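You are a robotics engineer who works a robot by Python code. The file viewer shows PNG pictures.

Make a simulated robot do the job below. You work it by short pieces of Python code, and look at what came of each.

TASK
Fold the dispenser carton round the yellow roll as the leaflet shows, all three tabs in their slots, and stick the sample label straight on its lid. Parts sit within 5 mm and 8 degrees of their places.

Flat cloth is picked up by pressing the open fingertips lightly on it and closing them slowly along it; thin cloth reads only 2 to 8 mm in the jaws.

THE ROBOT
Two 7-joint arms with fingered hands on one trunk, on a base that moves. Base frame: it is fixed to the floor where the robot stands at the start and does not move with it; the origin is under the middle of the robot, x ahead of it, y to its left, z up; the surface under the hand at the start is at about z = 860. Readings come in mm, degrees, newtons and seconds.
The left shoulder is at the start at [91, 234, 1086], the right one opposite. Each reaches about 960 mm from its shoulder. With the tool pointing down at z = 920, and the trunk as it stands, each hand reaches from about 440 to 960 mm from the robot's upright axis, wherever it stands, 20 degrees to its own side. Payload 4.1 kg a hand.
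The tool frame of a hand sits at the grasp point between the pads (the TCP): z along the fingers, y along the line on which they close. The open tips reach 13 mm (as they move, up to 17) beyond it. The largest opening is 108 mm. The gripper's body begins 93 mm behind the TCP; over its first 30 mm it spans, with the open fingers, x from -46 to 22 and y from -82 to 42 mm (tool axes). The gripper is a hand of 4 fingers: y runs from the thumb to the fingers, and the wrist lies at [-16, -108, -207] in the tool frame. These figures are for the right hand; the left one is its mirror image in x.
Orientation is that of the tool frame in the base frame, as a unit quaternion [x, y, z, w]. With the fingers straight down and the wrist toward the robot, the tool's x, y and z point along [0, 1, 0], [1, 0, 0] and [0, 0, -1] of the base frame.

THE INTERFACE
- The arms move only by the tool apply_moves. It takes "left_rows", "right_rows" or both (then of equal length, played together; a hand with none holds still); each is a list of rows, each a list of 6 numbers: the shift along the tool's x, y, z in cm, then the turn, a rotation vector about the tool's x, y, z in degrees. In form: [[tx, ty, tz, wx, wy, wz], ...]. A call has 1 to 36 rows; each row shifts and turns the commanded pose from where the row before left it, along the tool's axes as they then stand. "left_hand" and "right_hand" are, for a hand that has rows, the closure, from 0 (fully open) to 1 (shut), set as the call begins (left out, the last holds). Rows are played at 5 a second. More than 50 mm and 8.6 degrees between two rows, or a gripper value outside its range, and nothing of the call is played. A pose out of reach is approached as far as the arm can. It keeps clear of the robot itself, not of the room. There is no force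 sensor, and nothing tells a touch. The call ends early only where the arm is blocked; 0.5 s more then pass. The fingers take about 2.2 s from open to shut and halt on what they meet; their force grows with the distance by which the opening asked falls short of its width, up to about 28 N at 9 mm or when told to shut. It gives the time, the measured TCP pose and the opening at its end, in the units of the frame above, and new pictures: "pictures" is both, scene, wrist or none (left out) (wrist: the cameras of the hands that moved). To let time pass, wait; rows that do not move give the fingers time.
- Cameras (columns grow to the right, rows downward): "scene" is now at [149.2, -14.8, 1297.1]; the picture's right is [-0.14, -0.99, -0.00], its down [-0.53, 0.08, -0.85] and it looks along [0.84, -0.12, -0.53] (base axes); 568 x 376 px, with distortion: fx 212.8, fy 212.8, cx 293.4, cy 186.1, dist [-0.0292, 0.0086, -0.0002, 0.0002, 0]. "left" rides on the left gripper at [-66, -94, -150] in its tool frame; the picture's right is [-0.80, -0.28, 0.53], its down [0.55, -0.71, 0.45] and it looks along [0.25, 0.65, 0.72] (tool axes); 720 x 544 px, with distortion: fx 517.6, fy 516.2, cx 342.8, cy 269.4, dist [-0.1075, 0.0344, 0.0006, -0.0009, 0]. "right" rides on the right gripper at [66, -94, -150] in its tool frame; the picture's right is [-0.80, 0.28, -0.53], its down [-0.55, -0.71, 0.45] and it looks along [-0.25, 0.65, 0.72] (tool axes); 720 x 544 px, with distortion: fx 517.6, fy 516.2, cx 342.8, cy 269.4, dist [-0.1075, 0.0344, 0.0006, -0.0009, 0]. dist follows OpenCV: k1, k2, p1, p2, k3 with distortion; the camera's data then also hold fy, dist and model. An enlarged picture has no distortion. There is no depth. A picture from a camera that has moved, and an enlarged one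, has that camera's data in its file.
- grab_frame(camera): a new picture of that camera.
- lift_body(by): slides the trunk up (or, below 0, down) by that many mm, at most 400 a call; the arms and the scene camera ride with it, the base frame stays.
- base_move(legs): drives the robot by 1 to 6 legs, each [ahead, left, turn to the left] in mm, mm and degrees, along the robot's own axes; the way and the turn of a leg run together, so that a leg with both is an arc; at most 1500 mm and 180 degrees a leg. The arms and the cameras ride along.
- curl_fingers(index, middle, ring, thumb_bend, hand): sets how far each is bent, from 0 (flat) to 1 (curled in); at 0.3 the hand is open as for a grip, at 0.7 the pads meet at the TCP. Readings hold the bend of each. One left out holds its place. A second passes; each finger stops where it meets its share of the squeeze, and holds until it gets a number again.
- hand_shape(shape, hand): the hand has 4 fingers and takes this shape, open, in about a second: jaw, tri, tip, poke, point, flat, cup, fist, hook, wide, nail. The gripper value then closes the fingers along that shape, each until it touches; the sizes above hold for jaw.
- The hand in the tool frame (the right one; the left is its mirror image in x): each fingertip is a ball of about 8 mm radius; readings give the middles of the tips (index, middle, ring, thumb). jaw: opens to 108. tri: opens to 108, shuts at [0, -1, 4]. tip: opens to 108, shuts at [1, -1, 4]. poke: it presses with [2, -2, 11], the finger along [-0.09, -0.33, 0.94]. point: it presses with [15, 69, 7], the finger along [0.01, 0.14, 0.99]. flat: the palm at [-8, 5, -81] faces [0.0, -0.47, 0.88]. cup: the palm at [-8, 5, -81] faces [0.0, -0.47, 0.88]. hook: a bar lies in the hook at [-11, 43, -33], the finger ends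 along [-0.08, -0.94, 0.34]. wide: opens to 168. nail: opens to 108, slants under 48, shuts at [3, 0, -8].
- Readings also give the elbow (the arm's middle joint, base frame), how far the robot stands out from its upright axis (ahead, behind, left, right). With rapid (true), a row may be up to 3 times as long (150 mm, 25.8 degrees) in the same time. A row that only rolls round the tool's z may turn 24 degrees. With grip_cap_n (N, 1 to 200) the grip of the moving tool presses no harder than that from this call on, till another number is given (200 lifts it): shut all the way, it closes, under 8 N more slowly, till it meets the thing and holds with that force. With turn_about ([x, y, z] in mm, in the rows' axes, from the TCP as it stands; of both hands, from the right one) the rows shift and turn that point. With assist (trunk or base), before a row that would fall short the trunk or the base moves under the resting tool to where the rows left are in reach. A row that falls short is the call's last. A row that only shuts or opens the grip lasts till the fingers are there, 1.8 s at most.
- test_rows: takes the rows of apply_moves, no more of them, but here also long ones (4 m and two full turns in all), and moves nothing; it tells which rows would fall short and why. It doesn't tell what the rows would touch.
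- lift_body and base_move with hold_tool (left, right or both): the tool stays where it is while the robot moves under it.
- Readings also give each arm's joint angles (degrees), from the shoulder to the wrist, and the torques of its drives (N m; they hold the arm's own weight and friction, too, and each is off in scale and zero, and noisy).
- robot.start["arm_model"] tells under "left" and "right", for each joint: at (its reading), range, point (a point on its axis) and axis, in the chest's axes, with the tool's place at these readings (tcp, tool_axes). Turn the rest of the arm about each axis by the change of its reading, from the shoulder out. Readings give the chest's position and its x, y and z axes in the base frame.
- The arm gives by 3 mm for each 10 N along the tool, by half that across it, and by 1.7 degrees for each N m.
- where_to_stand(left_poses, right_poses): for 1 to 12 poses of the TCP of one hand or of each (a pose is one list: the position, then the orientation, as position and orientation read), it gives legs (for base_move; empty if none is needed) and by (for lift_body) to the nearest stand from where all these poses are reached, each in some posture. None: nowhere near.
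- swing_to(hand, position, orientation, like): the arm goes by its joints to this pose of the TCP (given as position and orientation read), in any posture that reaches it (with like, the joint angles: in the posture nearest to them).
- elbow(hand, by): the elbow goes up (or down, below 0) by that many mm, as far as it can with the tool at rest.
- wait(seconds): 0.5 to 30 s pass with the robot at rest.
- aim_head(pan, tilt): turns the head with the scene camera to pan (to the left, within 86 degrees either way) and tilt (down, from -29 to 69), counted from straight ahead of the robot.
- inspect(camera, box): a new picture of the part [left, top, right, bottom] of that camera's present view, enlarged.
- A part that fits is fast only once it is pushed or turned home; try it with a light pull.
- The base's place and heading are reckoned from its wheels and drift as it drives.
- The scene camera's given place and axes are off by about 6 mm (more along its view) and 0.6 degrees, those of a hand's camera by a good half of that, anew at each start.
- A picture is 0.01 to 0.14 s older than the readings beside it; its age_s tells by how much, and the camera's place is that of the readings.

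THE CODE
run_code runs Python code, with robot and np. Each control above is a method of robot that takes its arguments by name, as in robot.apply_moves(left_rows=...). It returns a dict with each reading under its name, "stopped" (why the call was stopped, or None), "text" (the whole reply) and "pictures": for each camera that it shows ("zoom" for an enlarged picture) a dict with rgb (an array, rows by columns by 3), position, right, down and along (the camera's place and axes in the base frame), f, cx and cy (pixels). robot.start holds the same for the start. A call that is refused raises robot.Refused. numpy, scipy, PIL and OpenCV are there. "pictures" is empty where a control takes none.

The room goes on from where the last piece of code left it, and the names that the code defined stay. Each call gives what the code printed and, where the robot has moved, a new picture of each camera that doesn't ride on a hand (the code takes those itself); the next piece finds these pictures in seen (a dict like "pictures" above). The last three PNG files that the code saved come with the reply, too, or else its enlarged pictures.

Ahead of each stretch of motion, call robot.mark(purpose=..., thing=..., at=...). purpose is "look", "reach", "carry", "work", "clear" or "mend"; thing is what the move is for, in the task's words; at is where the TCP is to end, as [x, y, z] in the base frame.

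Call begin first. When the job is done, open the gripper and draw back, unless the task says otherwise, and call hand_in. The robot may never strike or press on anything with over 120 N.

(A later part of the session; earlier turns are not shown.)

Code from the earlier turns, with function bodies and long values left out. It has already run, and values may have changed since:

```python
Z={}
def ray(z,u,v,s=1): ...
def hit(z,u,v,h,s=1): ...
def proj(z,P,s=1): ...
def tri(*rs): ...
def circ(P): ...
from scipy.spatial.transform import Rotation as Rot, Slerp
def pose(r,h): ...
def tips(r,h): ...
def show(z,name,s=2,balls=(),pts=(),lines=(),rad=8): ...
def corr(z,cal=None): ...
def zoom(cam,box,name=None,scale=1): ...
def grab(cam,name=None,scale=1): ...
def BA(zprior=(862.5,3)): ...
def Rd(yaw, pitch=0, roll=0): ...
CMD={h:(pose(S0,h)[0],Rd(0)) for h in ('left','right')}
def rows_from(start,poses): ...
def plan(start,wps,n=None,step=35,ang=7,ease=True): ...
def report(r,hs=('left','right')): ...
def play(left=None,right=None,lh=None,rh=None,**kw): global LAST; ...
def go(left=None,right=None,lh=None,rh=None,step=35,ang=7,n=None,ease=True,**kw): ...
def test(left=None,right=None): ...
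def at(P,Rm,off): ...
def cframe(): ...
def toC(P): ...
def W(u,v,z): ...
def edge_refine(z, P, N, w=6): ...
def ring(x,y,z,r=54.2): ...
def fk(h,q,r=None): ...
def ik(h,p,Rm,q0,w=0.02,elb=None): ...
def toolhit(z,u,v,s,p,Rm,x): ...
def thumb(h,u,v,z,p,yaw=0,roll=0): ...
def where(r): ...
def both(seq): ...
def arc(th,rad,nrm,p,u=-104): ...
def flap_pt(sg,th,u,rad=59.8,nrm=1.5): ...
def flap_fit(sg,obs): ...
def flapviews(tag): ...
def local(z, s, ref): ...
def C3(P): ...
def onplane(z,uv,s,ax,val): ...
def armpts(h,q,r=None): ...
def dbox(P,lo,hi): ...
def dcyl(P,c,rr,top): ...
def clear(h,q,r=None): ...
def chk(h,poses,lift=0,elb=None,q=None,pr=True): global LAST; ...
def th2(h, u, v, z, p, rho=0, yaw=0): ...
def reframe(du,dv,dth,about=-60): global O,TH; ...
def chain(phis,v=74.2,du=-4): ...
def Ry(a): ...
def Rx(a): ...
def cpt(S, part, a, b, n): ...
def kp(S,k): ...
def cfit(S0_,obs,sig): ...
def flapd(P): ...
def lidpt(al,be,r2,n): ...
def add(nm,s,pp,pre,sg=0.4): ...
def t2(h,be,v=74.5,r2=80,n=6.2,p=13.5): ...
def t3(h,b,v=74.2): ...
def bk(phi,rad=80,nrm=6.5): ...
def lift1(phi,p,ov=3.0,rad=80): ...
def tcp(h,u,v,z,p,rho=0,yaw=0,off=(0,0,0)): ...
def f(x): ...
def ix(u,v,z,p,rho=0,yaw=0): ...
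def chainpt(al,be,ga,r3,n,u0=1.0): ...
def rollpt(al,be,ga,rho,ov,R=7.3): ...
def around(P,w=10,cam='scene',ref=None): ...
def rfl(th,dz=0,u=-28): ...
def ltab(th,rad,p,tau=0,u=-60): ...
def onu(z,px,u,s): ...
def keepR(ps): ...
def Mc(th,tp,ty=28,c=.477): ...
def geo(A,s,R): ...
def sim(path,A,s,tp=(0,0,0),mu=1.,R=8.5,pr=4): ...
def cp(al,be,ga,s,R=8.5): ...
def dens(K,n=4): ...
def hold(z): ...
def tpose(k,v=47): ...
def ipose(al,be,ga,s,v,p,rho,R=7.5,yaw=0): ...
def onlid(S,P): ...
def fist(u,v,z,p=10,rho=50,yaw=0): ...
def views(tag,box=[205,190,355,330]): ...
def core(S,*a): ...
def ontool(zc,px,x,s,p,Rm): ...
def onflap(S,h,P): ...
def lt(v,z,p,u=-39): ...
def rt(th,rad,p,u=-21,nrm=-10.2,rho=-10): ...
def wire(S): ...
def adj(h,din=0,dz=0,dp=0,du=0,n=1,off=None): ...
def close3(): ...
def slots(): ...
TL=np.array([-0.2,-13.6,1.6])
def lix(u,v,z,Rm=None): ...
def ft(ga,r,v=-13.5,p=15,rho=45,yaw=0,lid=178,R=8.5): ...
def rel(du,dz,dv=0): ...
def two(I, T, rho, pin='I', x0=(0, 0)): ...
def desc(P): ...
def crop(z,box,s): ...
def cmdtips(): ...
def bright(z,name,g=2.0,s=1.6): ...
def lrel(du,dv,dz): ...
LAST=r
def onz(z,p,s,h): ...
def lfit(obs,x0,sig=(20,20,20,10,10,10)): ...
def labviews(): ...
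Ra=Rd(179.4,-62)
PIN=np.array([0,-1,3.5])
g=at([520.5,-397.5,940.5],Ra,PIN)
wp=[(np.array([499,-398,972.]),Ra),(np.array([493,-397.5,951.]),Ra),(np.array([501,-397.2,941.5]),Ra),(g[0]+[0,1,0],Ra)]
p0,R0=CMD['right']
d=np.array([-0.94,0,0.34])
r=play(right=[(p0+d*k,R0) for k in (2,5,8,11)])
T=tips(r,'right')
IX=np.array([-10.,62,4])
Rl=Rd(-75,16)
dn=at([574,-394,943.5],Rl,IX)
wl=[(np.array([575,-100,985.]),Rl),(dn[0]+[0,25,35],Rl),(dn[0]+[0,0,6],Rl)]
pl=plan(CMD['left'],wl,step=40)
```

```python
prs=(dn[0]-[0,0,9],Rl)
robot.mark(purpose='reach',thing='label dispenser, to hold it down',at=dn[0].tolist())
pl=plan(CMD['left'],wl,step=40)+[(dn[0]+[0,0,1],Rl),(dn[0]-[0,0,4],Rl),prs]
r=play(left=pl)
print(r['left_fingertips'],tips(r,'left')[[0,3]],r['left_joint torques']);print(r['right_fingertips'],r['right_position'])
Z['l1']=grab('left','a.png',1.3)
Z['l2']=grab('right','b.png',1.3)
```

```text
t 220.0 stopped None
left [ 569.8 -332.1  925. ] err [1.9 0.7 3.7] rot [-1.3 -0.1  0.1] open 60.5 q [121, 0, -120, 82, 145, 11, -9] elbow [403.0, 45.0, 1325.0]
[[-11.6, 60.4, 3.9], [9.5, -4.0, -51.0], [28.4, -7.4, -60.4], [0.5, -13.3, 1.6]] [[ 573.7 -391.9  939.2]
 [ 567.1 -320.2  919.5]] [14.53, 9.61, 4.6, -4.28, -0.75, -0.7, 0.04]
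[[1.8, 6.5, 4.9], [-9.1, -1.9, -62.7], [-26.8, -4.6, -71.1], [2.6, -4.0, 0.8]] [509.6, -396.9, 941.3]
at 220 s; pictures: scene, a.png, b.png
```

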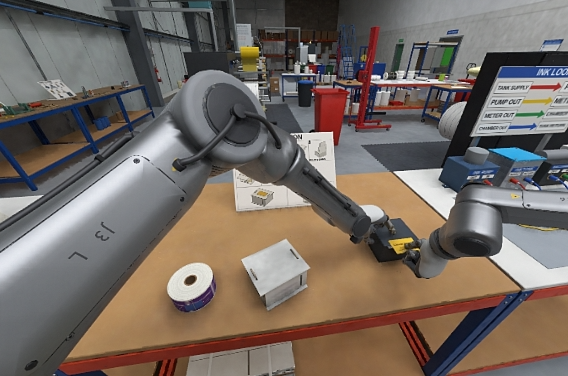

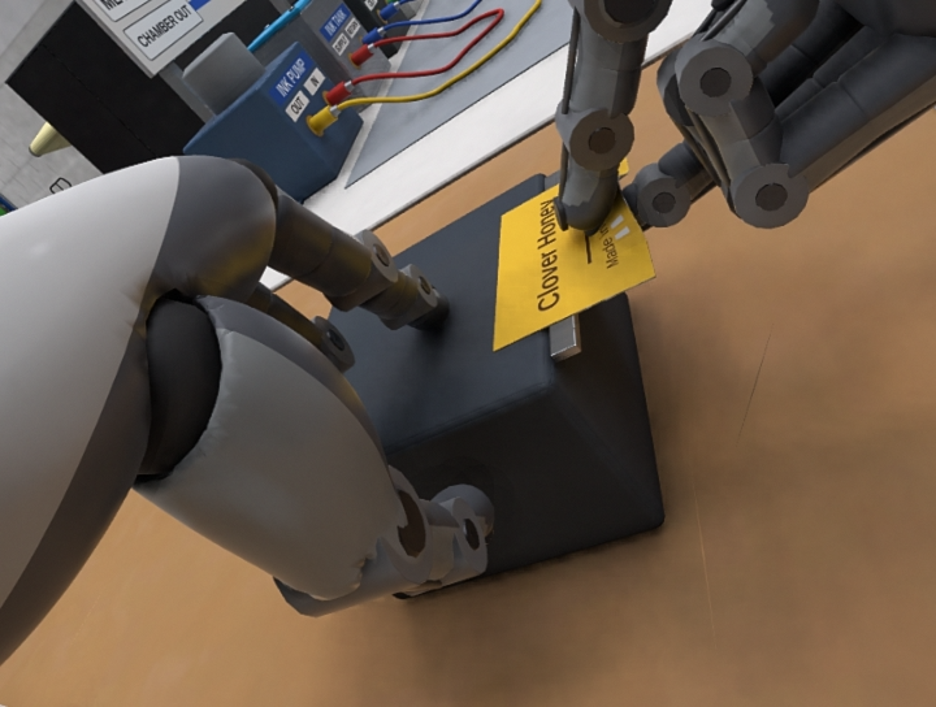

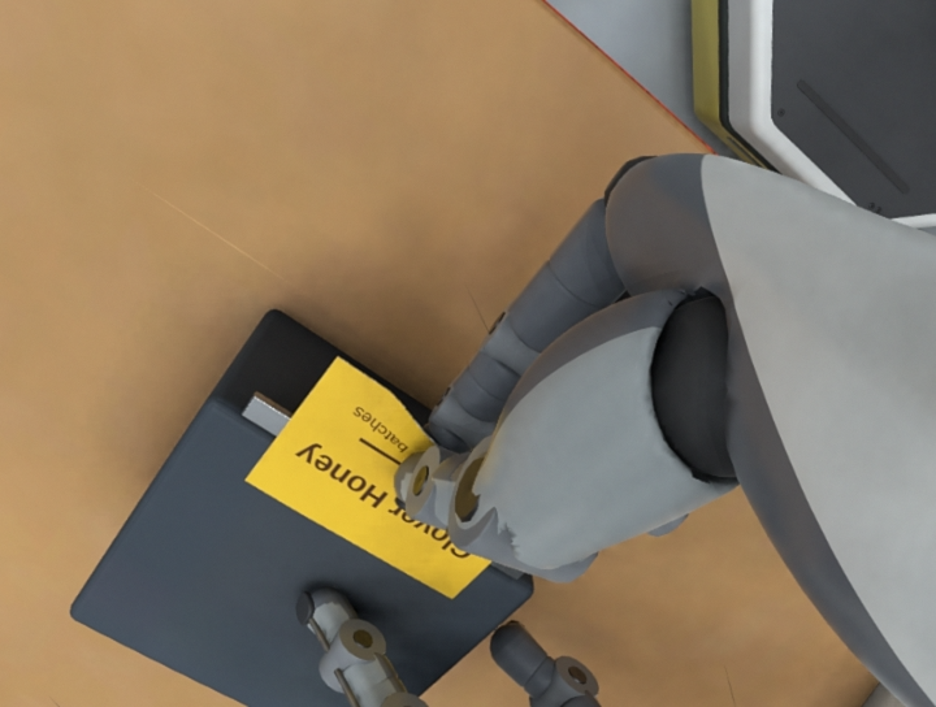

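```python
PIN=np.array([2.2,1.2,2.8])
p0,R0=CMD['right'];c0=p0+R0@PIN;print(c0)
d=np.array([-0.5,0,0.87])
rows=[at(c0+d*k,Rd(179.4,pt),PIN) for k,pt in ((0,-62),(1,-59),(3,-56),(6,-53),(9,-51),(12,-50))]
robot.mark(purpose='work',thing='sample label, peeled off its dispenser',at=rows[-1][0].tolist())
r=play(left=[(prs[0]-[0,0,3],Rl),(prs[0]-[0,0,7],Rl)],right=rows)
print(r['right_fingertips'],r['right_opening']);T=tips(r,'right');print(T[[0,3]],r['right_joint torques'])
Z['l1']=zoom('left',[360,80,580,300],'a.png',1.5)
Z['l2']=zoom('right',[150,240,450,500],'b.png',1.5)
```

```text
[ 508.5 -398.7  942.6]
t 221.7 stopped None
left [ 570.2 -331.4  922.3] err [2.3 1.4 8. ] rot [-2.5 -0.3  0.2] open 62.9 q [120, 0, -120, 82, 144, 12, -9] elbow [406.0, 48.0, 1322.0]
right [ 504.4 -396.7  950.7] err [ 3.3 -0.2 -5.1] rot [ 0.1 -0.1 -0.1] open 0.1 q [64, 97, -72, 121, -94, 65, 42] elbow [185.0, -600.0, 1263.0]
[[1.9, 8.6, 6.3], [-9.1, -1.9, -62.7], [-26.8, -4.6, -71.1], [1.8, -2.7, 0.8]] 0.1
[[ 503.7 -398.6  940.1]
 [ 506.7 -398.5  952.3]] [17.0, 14.41, 9.76, 0.79, 1.51, 0.84, 0.6]
at 222 s; pictures: scene, a.png, b.png
```

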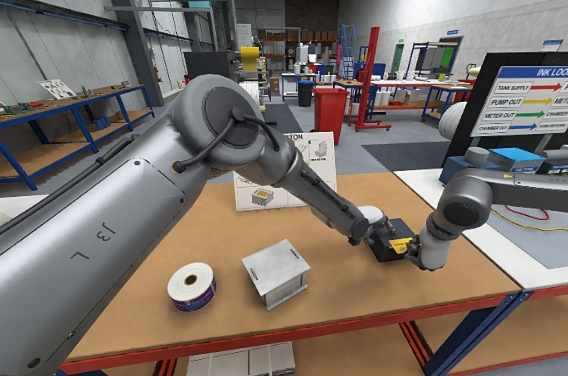

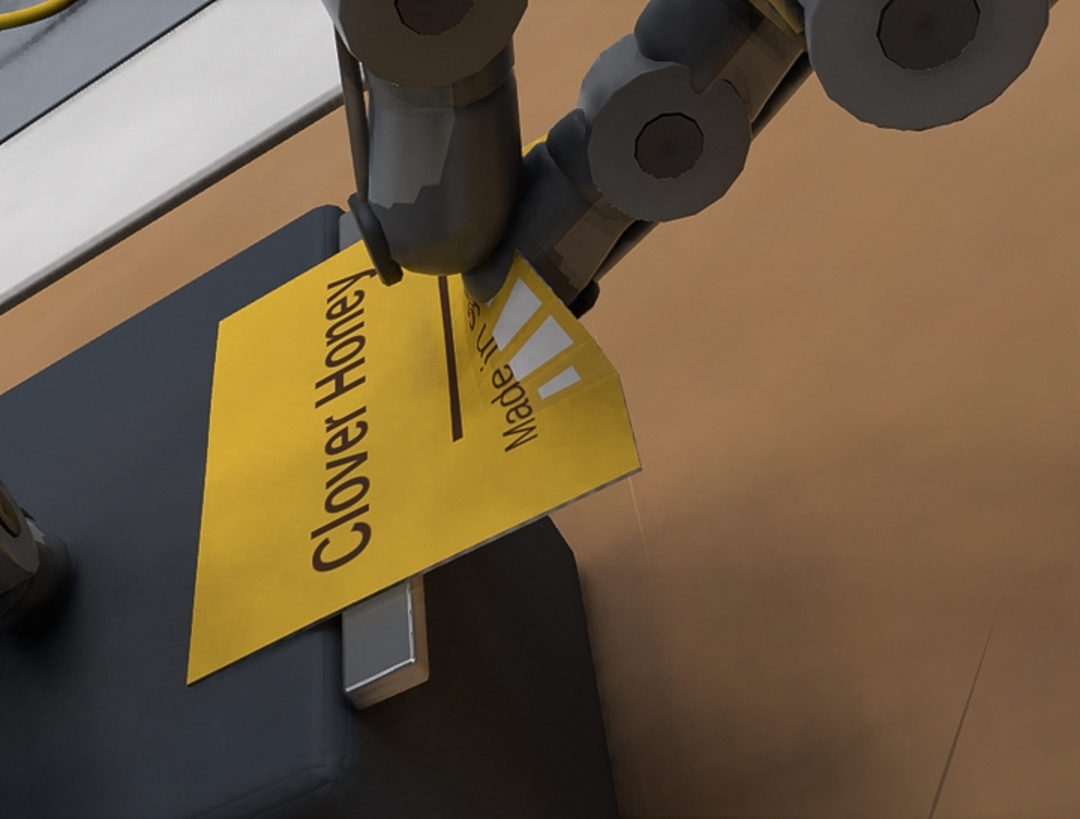

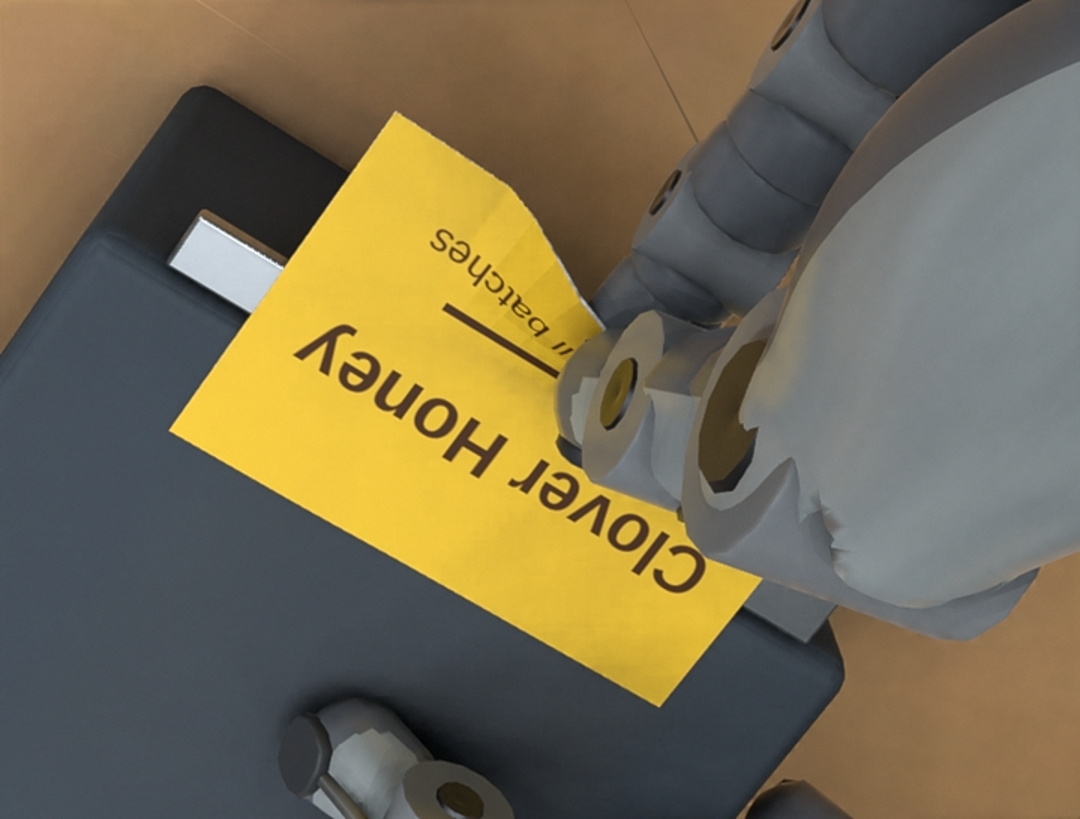

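```python
def jac(h,q,off):
    q=np.array(q,float);p,Rm,_=fk(h,q);P=p+Rm@off;J=[]
    for i in range(7):
        dq=q.copy();dq[i]+=0.01;a,b,_=fk(h,dq);J.append((a+b@off-P)/np.radians(0.01)/1000)
    return np.array(J)
Jl=jac('left',LAST['left_joint angles'],IX);dt=np.array(LAST['left_joint torques'])-[14.53,9.61,4.6,-4.28,-0.75,-0.7,0.04]
print(np.round(Jl,2).tolist(),dt,np.linalg.lstsq(Jl,dt,rcond=None)[0])
Jr=jac('right',[57,99,-70,127,-109,54,52],PIN);dt=np.array([15.01,14.35,8.35,1.0,1.11,0.22,0.46])-[14.09,12.89,8.18,-1.02,0.11,-0.32,0.41]
print(np.round(Jr,2).tolist(),dt,np.linalg.lstsq(Jr,dt,rcond=None)[0])
Jr=jac('right',LAST['right_joint angles'],PIN);dt=np.array(LAST['right_joint torques'])-[14.09,12.89,8.18,-1.02,0.11,-0.32,0.41]
print(dt,np.linalg.lstsq(Jr,dt,rcond=None)[0])
Z['l1']=zoom('left',[425,115,505,195],'a.png',1.5)
Z['l2']=zoom('left',[370,215,470,290],'b.png',1.5)
```

```text
[[0.06, -0.15, 0.48], [0.58, 0.27, 0.43], [-0.34, -0.4, 0.31], [-0.47, 0.13, -0.36], [0.05, 0.05, -0.03], [0.08, -0.13, 0.22], [0.01, -0.01, 0.02]] [-2.6 -3.1 -1.5  1.4  0.4 -1.6  0. ] [ 1.3 -2.8 -7. ]
[[0.3, 0.13, 0.41], [-0.07, -0.47, 0.19], [0.28, 0.12, 0.38], [-0.27, 0.39, -0.03], [-0.13, 0.12, -0.04], [-0.13, -0.18, -0.07], [-0.02, -0.04, -0.01]] [0.9 1.5 0.2 2.  1.  0.5 0.1] [-7.6  0.6  6.7]
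[2.9 1.5 1.6 1.8 1.4 1.2 0.2] [-7.7  1.4 10.4]
at 222 s; pictures: a.png, b.png
```

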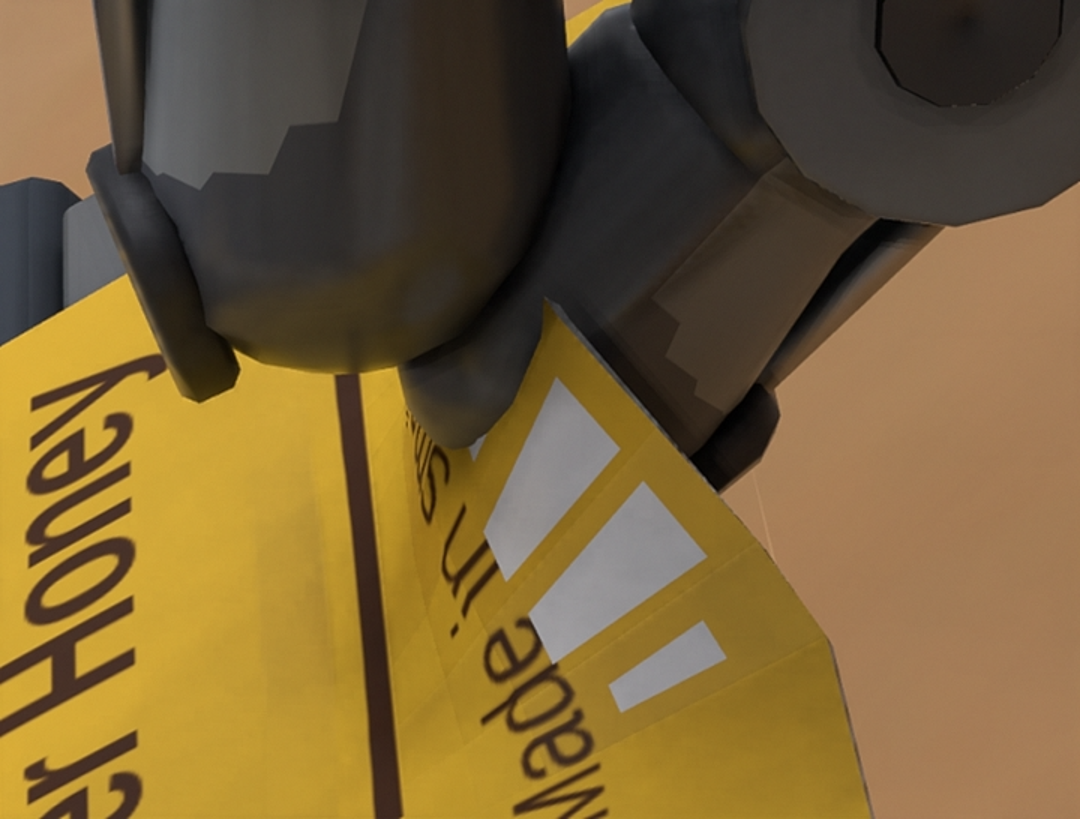

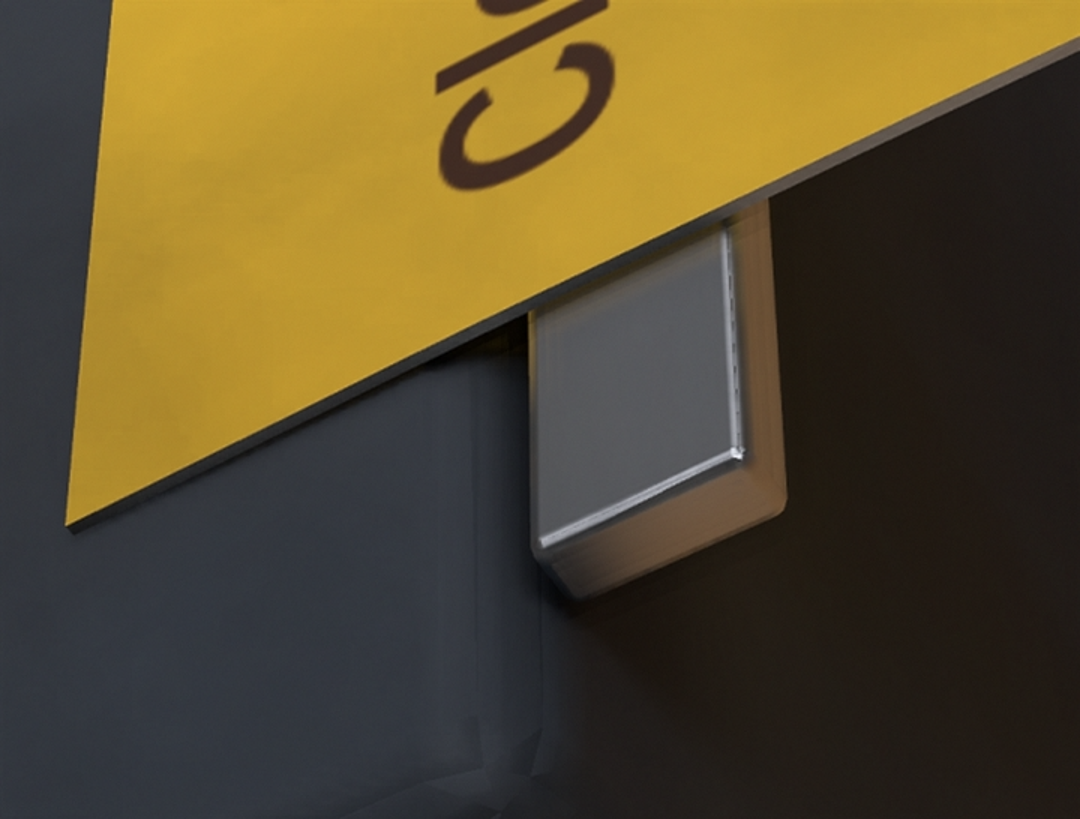

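```python
Hh=np.array([515.5,-398.7,937.4])
def pe(th,rad,pt): a=np.radians(th);return at(Hh+rad*np.array([-np.cos(a),0,np.sin(a)]),Rd(179.4,pt),PIN)
c0=CMD['right'][0]+CMD['right'][1]@PIN;print(c0-Hh)
rows=[pe(51,18.5,-50),pe(51,18.5,-49),pe(56,18.5,-43),pe(63,18.5,-36),pe(70,19,-29),pe(77,20,-23),pe(83,21.5,-18),pe(86,23.5,-16),pe(88,25.5,-15)]
test(right=rows);chk('right',rows[-1:])
robot.mark(purpose='work',thing='sample label, peeled off its dispenser',at=rows[-1][0].tolist())
r=play(left=[(prs[0]-[0,0,k],Rl) for k in(8,9,10,11,12,13)],right=rows,grip_cap_n=28)
print(r['right_fingertips'],r['right_opening']);T=tips(r,'right');print(T[[0,3]],r['right_joint torques'])
Z['l1']=zoom('left',[330,60,580,300],'a.png',1.5)
Z['l2']=zoom('right',[150,240,450,500],'b.png',1.5)
```

```text
[-13.    0.   15.7]
every row is in reach
right fingertips at the last pose, as now bent (base frame): [[508.0, -398.0, 958.0], [500.0, -387.0, 1027.0], [501.0, -369.0, 1035.0], [518.0, -398.0, 965.0]]
right [ 515. -397.  966.] [ 72.  79. -76.  92. -73. 100.  28.] 0.0 elb 1232 [(120, 'hand', 'label'), (132, 'hand', 'disp')]
t 224.7 stopped None
left [ 569.2 -333.1  913.4] err [ 1.3 -0.3  5.1] rot [-2.1 -0.2  0.1] open 74.7 q [118, -1, -120, 81, 147, 11, -13] elbow [411.0, 47.0, 1314.0]
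right [ 513.6 -397.3  964.5] err [-1.5 -0.8 -1.4] rot [-0.  -0.1  0.1] open 0.1 q [72, 80, -75, 92, -73, 100, 29] elbow [288.0, -561.0, 1232.0]
[[0.5, 6.2, 5.2], [-9.0, -3.3, -61.4], [-26.7, -5.9, -68.7], [3.1, 2.0, -1.3]] 0.1
[[ 508.9 -397.7  957.9]
 [ 511.3 -400.4  965.2]] [20.29, 10.95, 8.42, -0.13, 1.11, 0.47, 0.51]
at 225 s; pictures: scene, a.png, b.png
```

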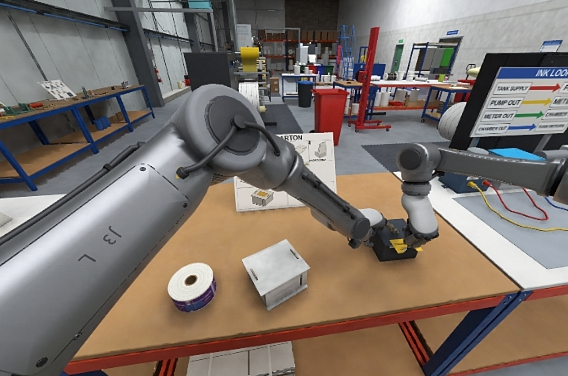

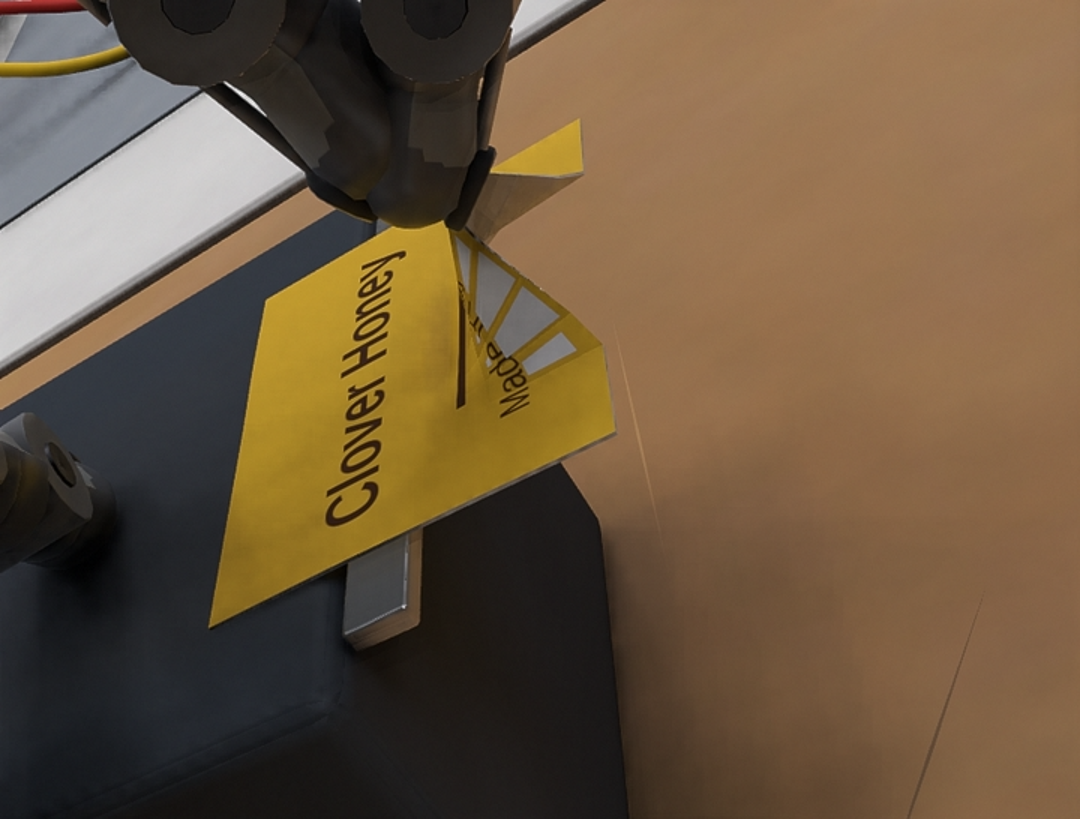

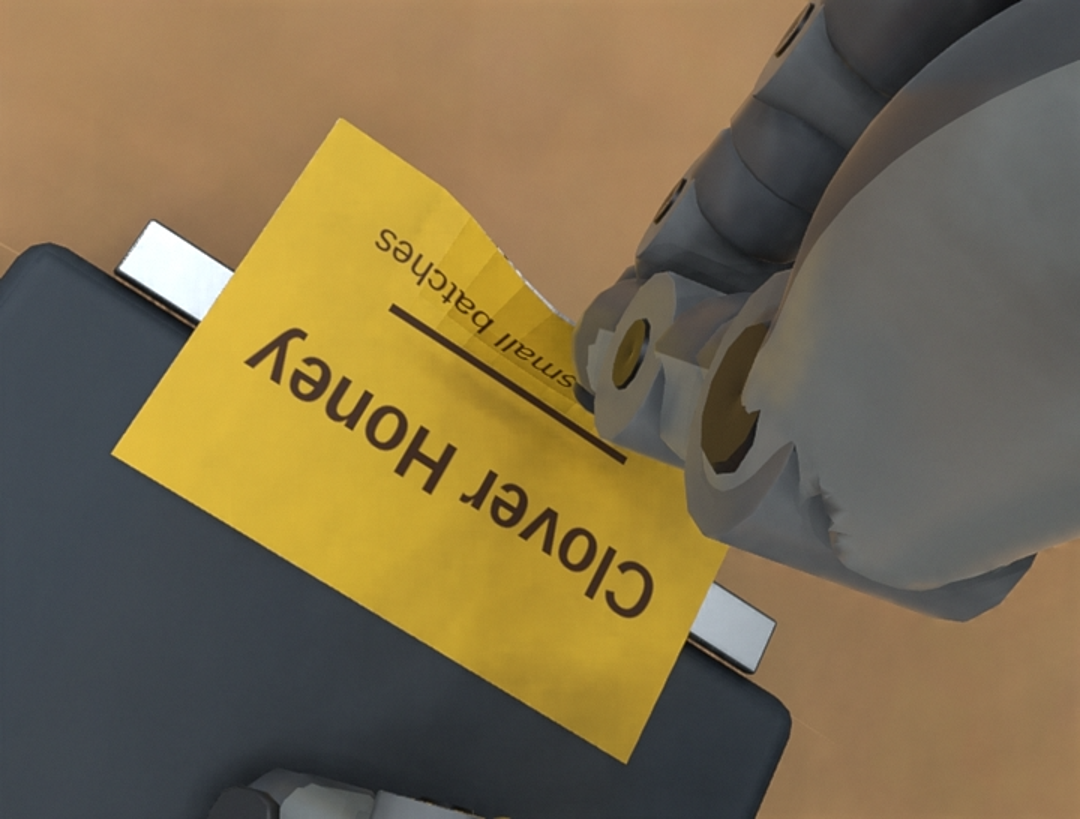

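```python
print(LAST['left_fingertips'],LAST['left_bend'],tips(LAST,'left')[[0,3]],LAST['left_joint torques'])
Z['l1']=grab('left','a.png',1.3)
Z['l2']=zoom('right',[150,240,450,500],'b.png',1.5)
Z['l3']=zoom('scene',[370,215,445,272],'c.png',2)
```

```text
[[-13.9, 74.5, -1.5], [9.5, -4.0, -51.0], [28.4, -7.4, -60.4], [-0.4, -12.6, 2.3]] [0.21, 0.93, 0.95, 0.64] [[ 573.9 -404.6  938. ]
 [ 565.9 -322.3  907.3]] [13.78, 7.91, 2.69, -3.29, -0.44, -2.17, 0.12]
at 225 s; pictures: a.png, b.png, c.png
```

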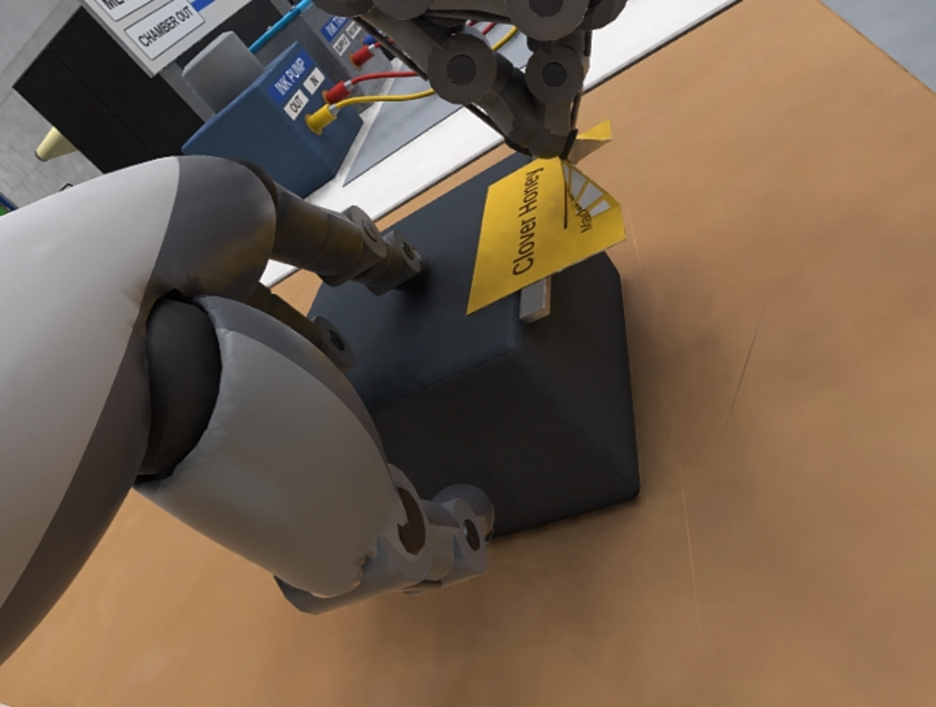

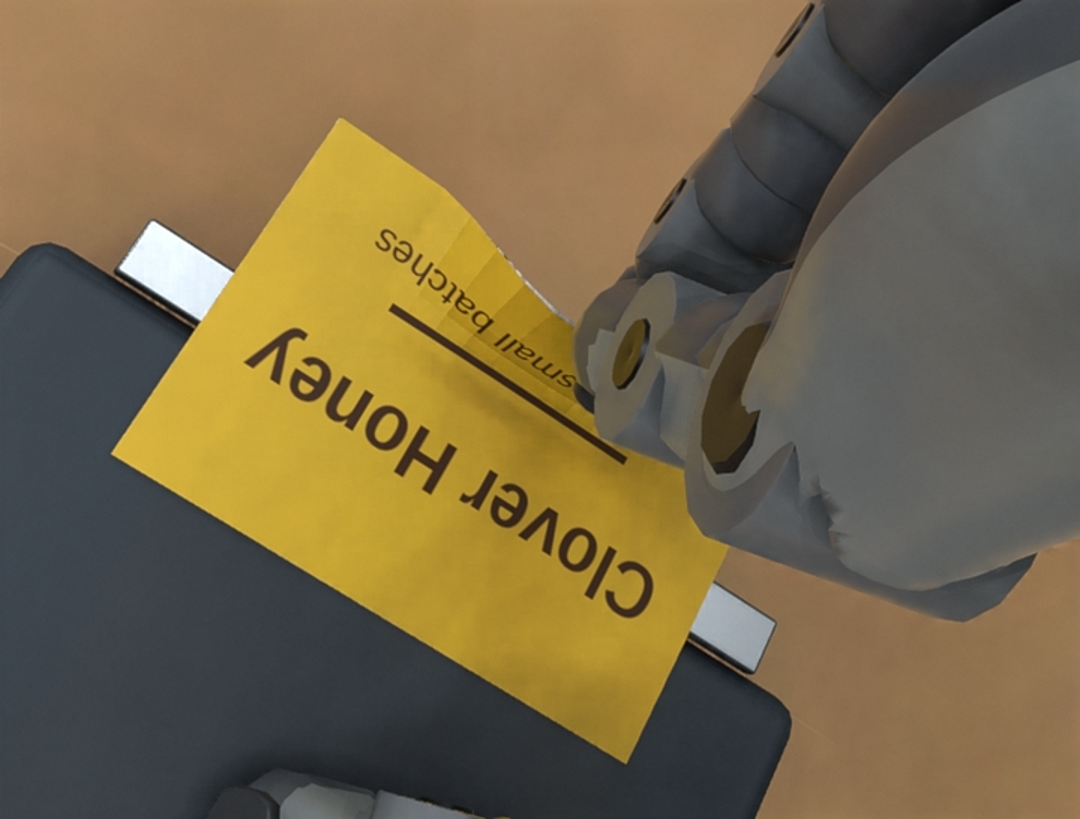

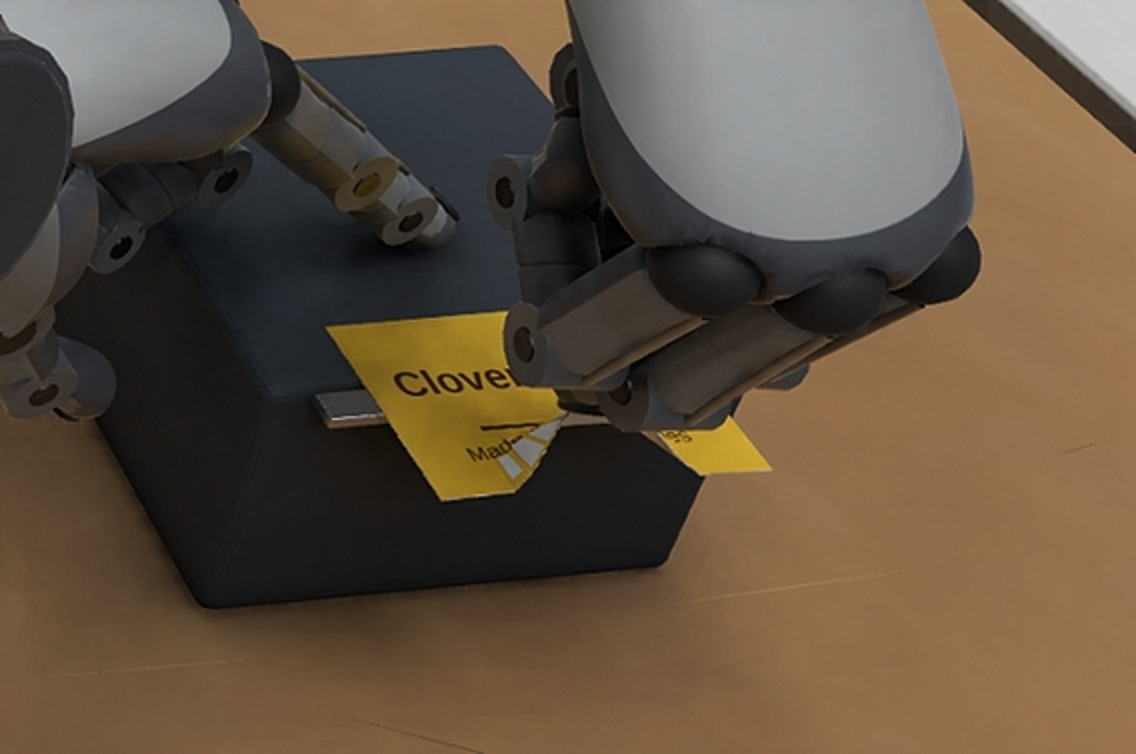

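```python
o2=(Z['l2'],1.5,{'FR':(341,117),'RR':(110,455),'RL':(627,765),'bR':(391,309),'bL':(626,460)})
o3=(Z['l3'],2,{'FL':(440,501),'FR':(773,470),'RL':(326,325)})
o1=(Z['l1'],1.3,{'FL':(625,239),'FR':(610,120),'RL':(467,314),'RR':(489,186),'bL':(566,228)})
x0=[523,-398,937,-0.8,0,0]
for o in ([o1],[o2],[o3],[o1,o2,o3]): LB=lfit(o,x0,(20,20,20,10,.3,.3))
z2=corr(Z['l2'])
for nm,px in (('barFR',(153,220)),('barRR',(115,273)),('barFL',(776,624)),('barRL',(756,674)),('FR',(341,117)),('RR',(110,455))): print(nm,onz(z2,px,1.5,936.2))
```

```text
label [ 524.1 -407.   935.3   -2.3   -0.2    0.1] rms mm 0.18
label [ 522.4 -403.8  936.5   -2.2    0.     0. ] rms mm 0.1
label [ 523.6 -404.4  936.9   -2.6   -0.2   -0. ] rms mm 0.17
label [ 522.9 -403.9  937.2   -2.4   -0.     0.2] rms mm 0.39
barFR [ 519.9 -453.4  936.2]
barRR [ 527.6 -453.7  936.2]
barFL [ 524.  -354.5  936.2]
barRL [ 531.1 -354.5  936.2]
FR [ 495.8 -440.6  936.2]
RR [ 545.9 -442.8  936.2]
at 225 s; pictures: none, as the robot has not moved
```

```python
LB=np.array([522.7,-404,937.3,-2.3,0,0])
def LW(a,b,z,L=None): L=LB if L is None else L;t=np.radians(L[3]);return np.array([L[0]+a*np.cos(t)-b*np.sin(t),L[1]+a*np.sin(t)+b*np.cos(t),z])
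PIN=np.array([1.5,0.5,3.3]);Rc=Rd(177.7,-68)
g=at(LW(-8.3,26,941),Rc,PIN)
Rs=Slerp([0,1],Rot.from_matrix(np.array([CMD['right'][1],Rc])))
wp=[(np.array([503,-393,972.]),Rs(0.2).as_matrix()),(np.array([486,-384,962.]),Rs(0.65).as_matrix()),(g[0]+[-24,1,2],Rc),(g[0]+[-10,0.4,0],Rc),g]
pr=plan(CMD['right'],wp,step=10,ang=7);print(len(pr))
for p,Rm in pr[::2]: print(np.round(p),[np.round(p+Rm@x) for x in ([0,21,4],[-1,-22,3])])
test(right=pr)
robot.mark(purpose='mend',thing='sample label, by its corner',at=g[0].tolist())
r=play(right=pr,rh=0.74)
print(r['right_fingertips'])
Z['l1']=zoom('left',[330,60,580,300],'a.png',1.5)
Z['l2']=zoom('right',[100,240,450,544],'b.png',1.5)
```

```text
12
[ 510. -395.  969.] [array([ 491., -395.,  959.]), array([ 532., -394.,  974.])]
[ 499. -392.  972.] [array([ 483., -391.,  958.]), array([ 520., -391.,  980.])]
[ 488. -387.  966.] [array([ 475., -386.,  949.]), array([ 506., -386.,  979.])]
[ 486. -380.  955.] [array([ 478., -379.,  935.]), array([ 501., -379.,  972.])]
[ 490. -375.  944.] [array([ 486., -375.,  923.]), array([ 501., -375.,  963.])]
[ 507. -376.  943.] [array([ 503., -376.,  922.]), array([ 518., -375.,  962.])]
every row is in reach
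right fingertips at the last pose, as now bent (base frame): [[514.0, -377.0, 935.0], [457.0, -365.0, 968.0], [451.0, -346.0, 973.0], [510.0, -379.0, 941.0]]
t 227.9 stopped None
right [ 513.2 -376.5  940.2] err [ 0.6 -0.4 -2.5] rot [-0.2 -0.1  0.3] open 30.5 q [60, 96, -72, 131, -120, 55, 66] elbow [182.0, -601.0, 1256.0]
[[0.0, 21.5, 3.9], [-8.8, -3.5, -50.9], [-26.6, -7.4, -61.1], [-0.6, -22.9, 2.5]]
at 228 s; pictures: scene, a.png, b.png
```

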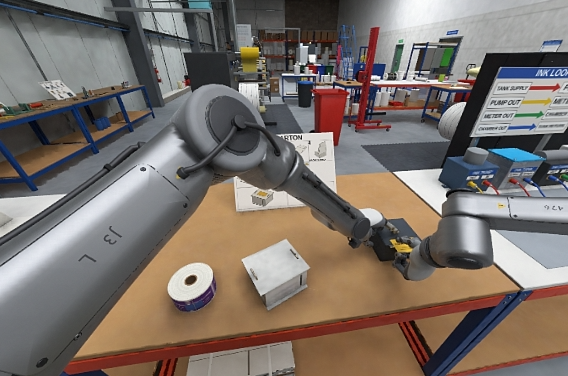

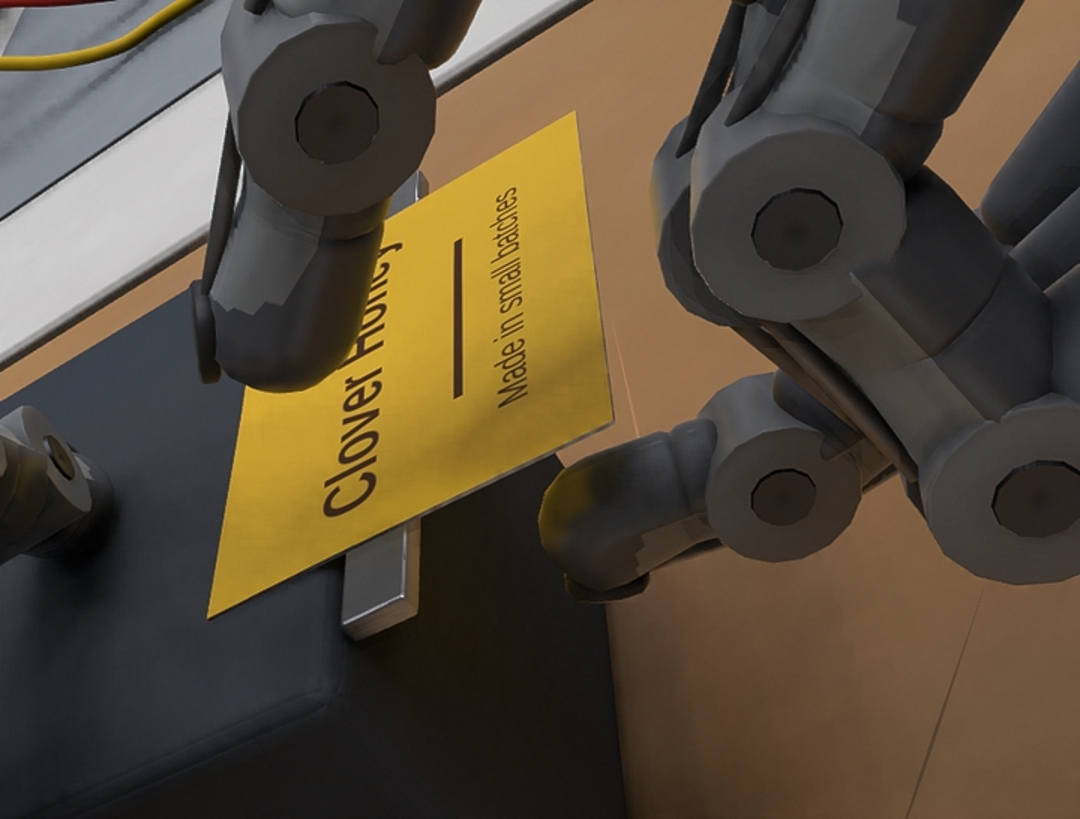

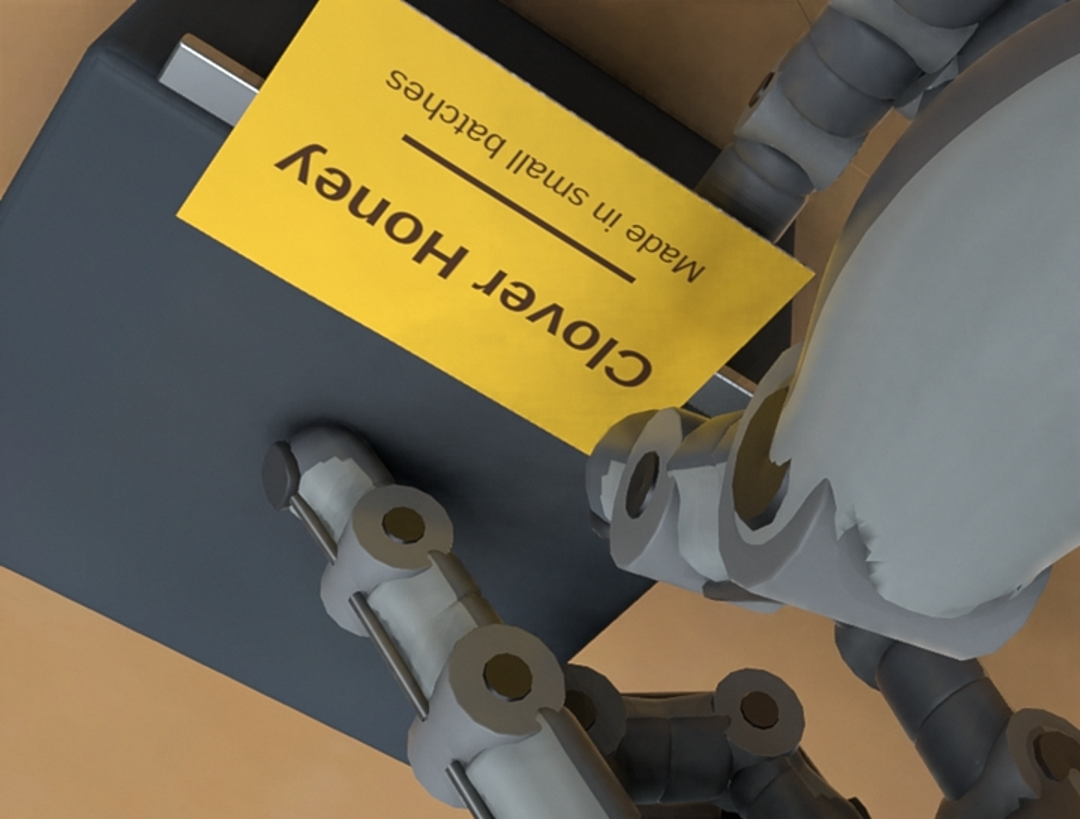

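```python
p0,R0=CMD['right']
r=play(right=[(p0+[0,0,2],R0)],rh=1.0,grip_cap_n=20)
print(r['right_fingertips'],tips(r,'right')[[0,3]],r['right_joint torques'])
Z['l0']=zoom('left',[330,100,580,340],'c.png',1.5)
robot.mark(purpose='work',thing='sample label, peeled off its dispenser',at=(p0+[0,0,14]).tolist())
r=play(right=[(p0+[0,0,k],R0) for k in (5,8,11,14)])
print(r['right_fingertips'],r['right_opening']);T=tips(r,'right');print(T[[0,3]],r['right_joint torques'])
Z['l1']=zoom('left',[330,100,580,340],'a.png',1.5)
Z['l2']=zoom('right',[100,240,450,544],'b.png',1.5)
```

```text
t 228.7 stopped None
right [ 512.  -376.6  943.2] err [-0.6 -0.5 -1.5] rot [-0.2 -0.1  0.3] open 21.1 q [60, 96, -72, 132, -120, 56, 66] elbow [182.0, -604.0, 1259.0]
[[0.1, 18.3, 3.4], [-8.8, -3.5, -50.9], [-26.6, -7.4, -61.1], [0.2, -15.6, 3.4]] [[ 508.2 -376.5  925. ]
 [ 521.  -377.2  956.4]] [13.7, 11.42, 6.56, 0.02, 0.45, 0.0, 0.46]
t 231.3 stopped None
right [ 513.  -375.7  956.6] err [ 0.4  0.4 -0.1] rot [-0.2 -0.1  0.2] open 4.4 q [62, 97, -71, 132, -118, 56, 65] elbow [178.0, -600.0, 1264.0]
[[1.8, 8.0, 3.3], [-9.0, -2.4, -63.6], [-26.5, -3.8, -71.4], [2.0, -2.7, 1.9]] 4.4
[[ 513.  -377.5  947.9]
 [ 515.7 -377.8  958.4]] [13.67, 10.74, 6.6, -0.44, 0.53, 0.0, 0.44]
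at 231 s; pictures: scene, c.png, a.png, b.png
```

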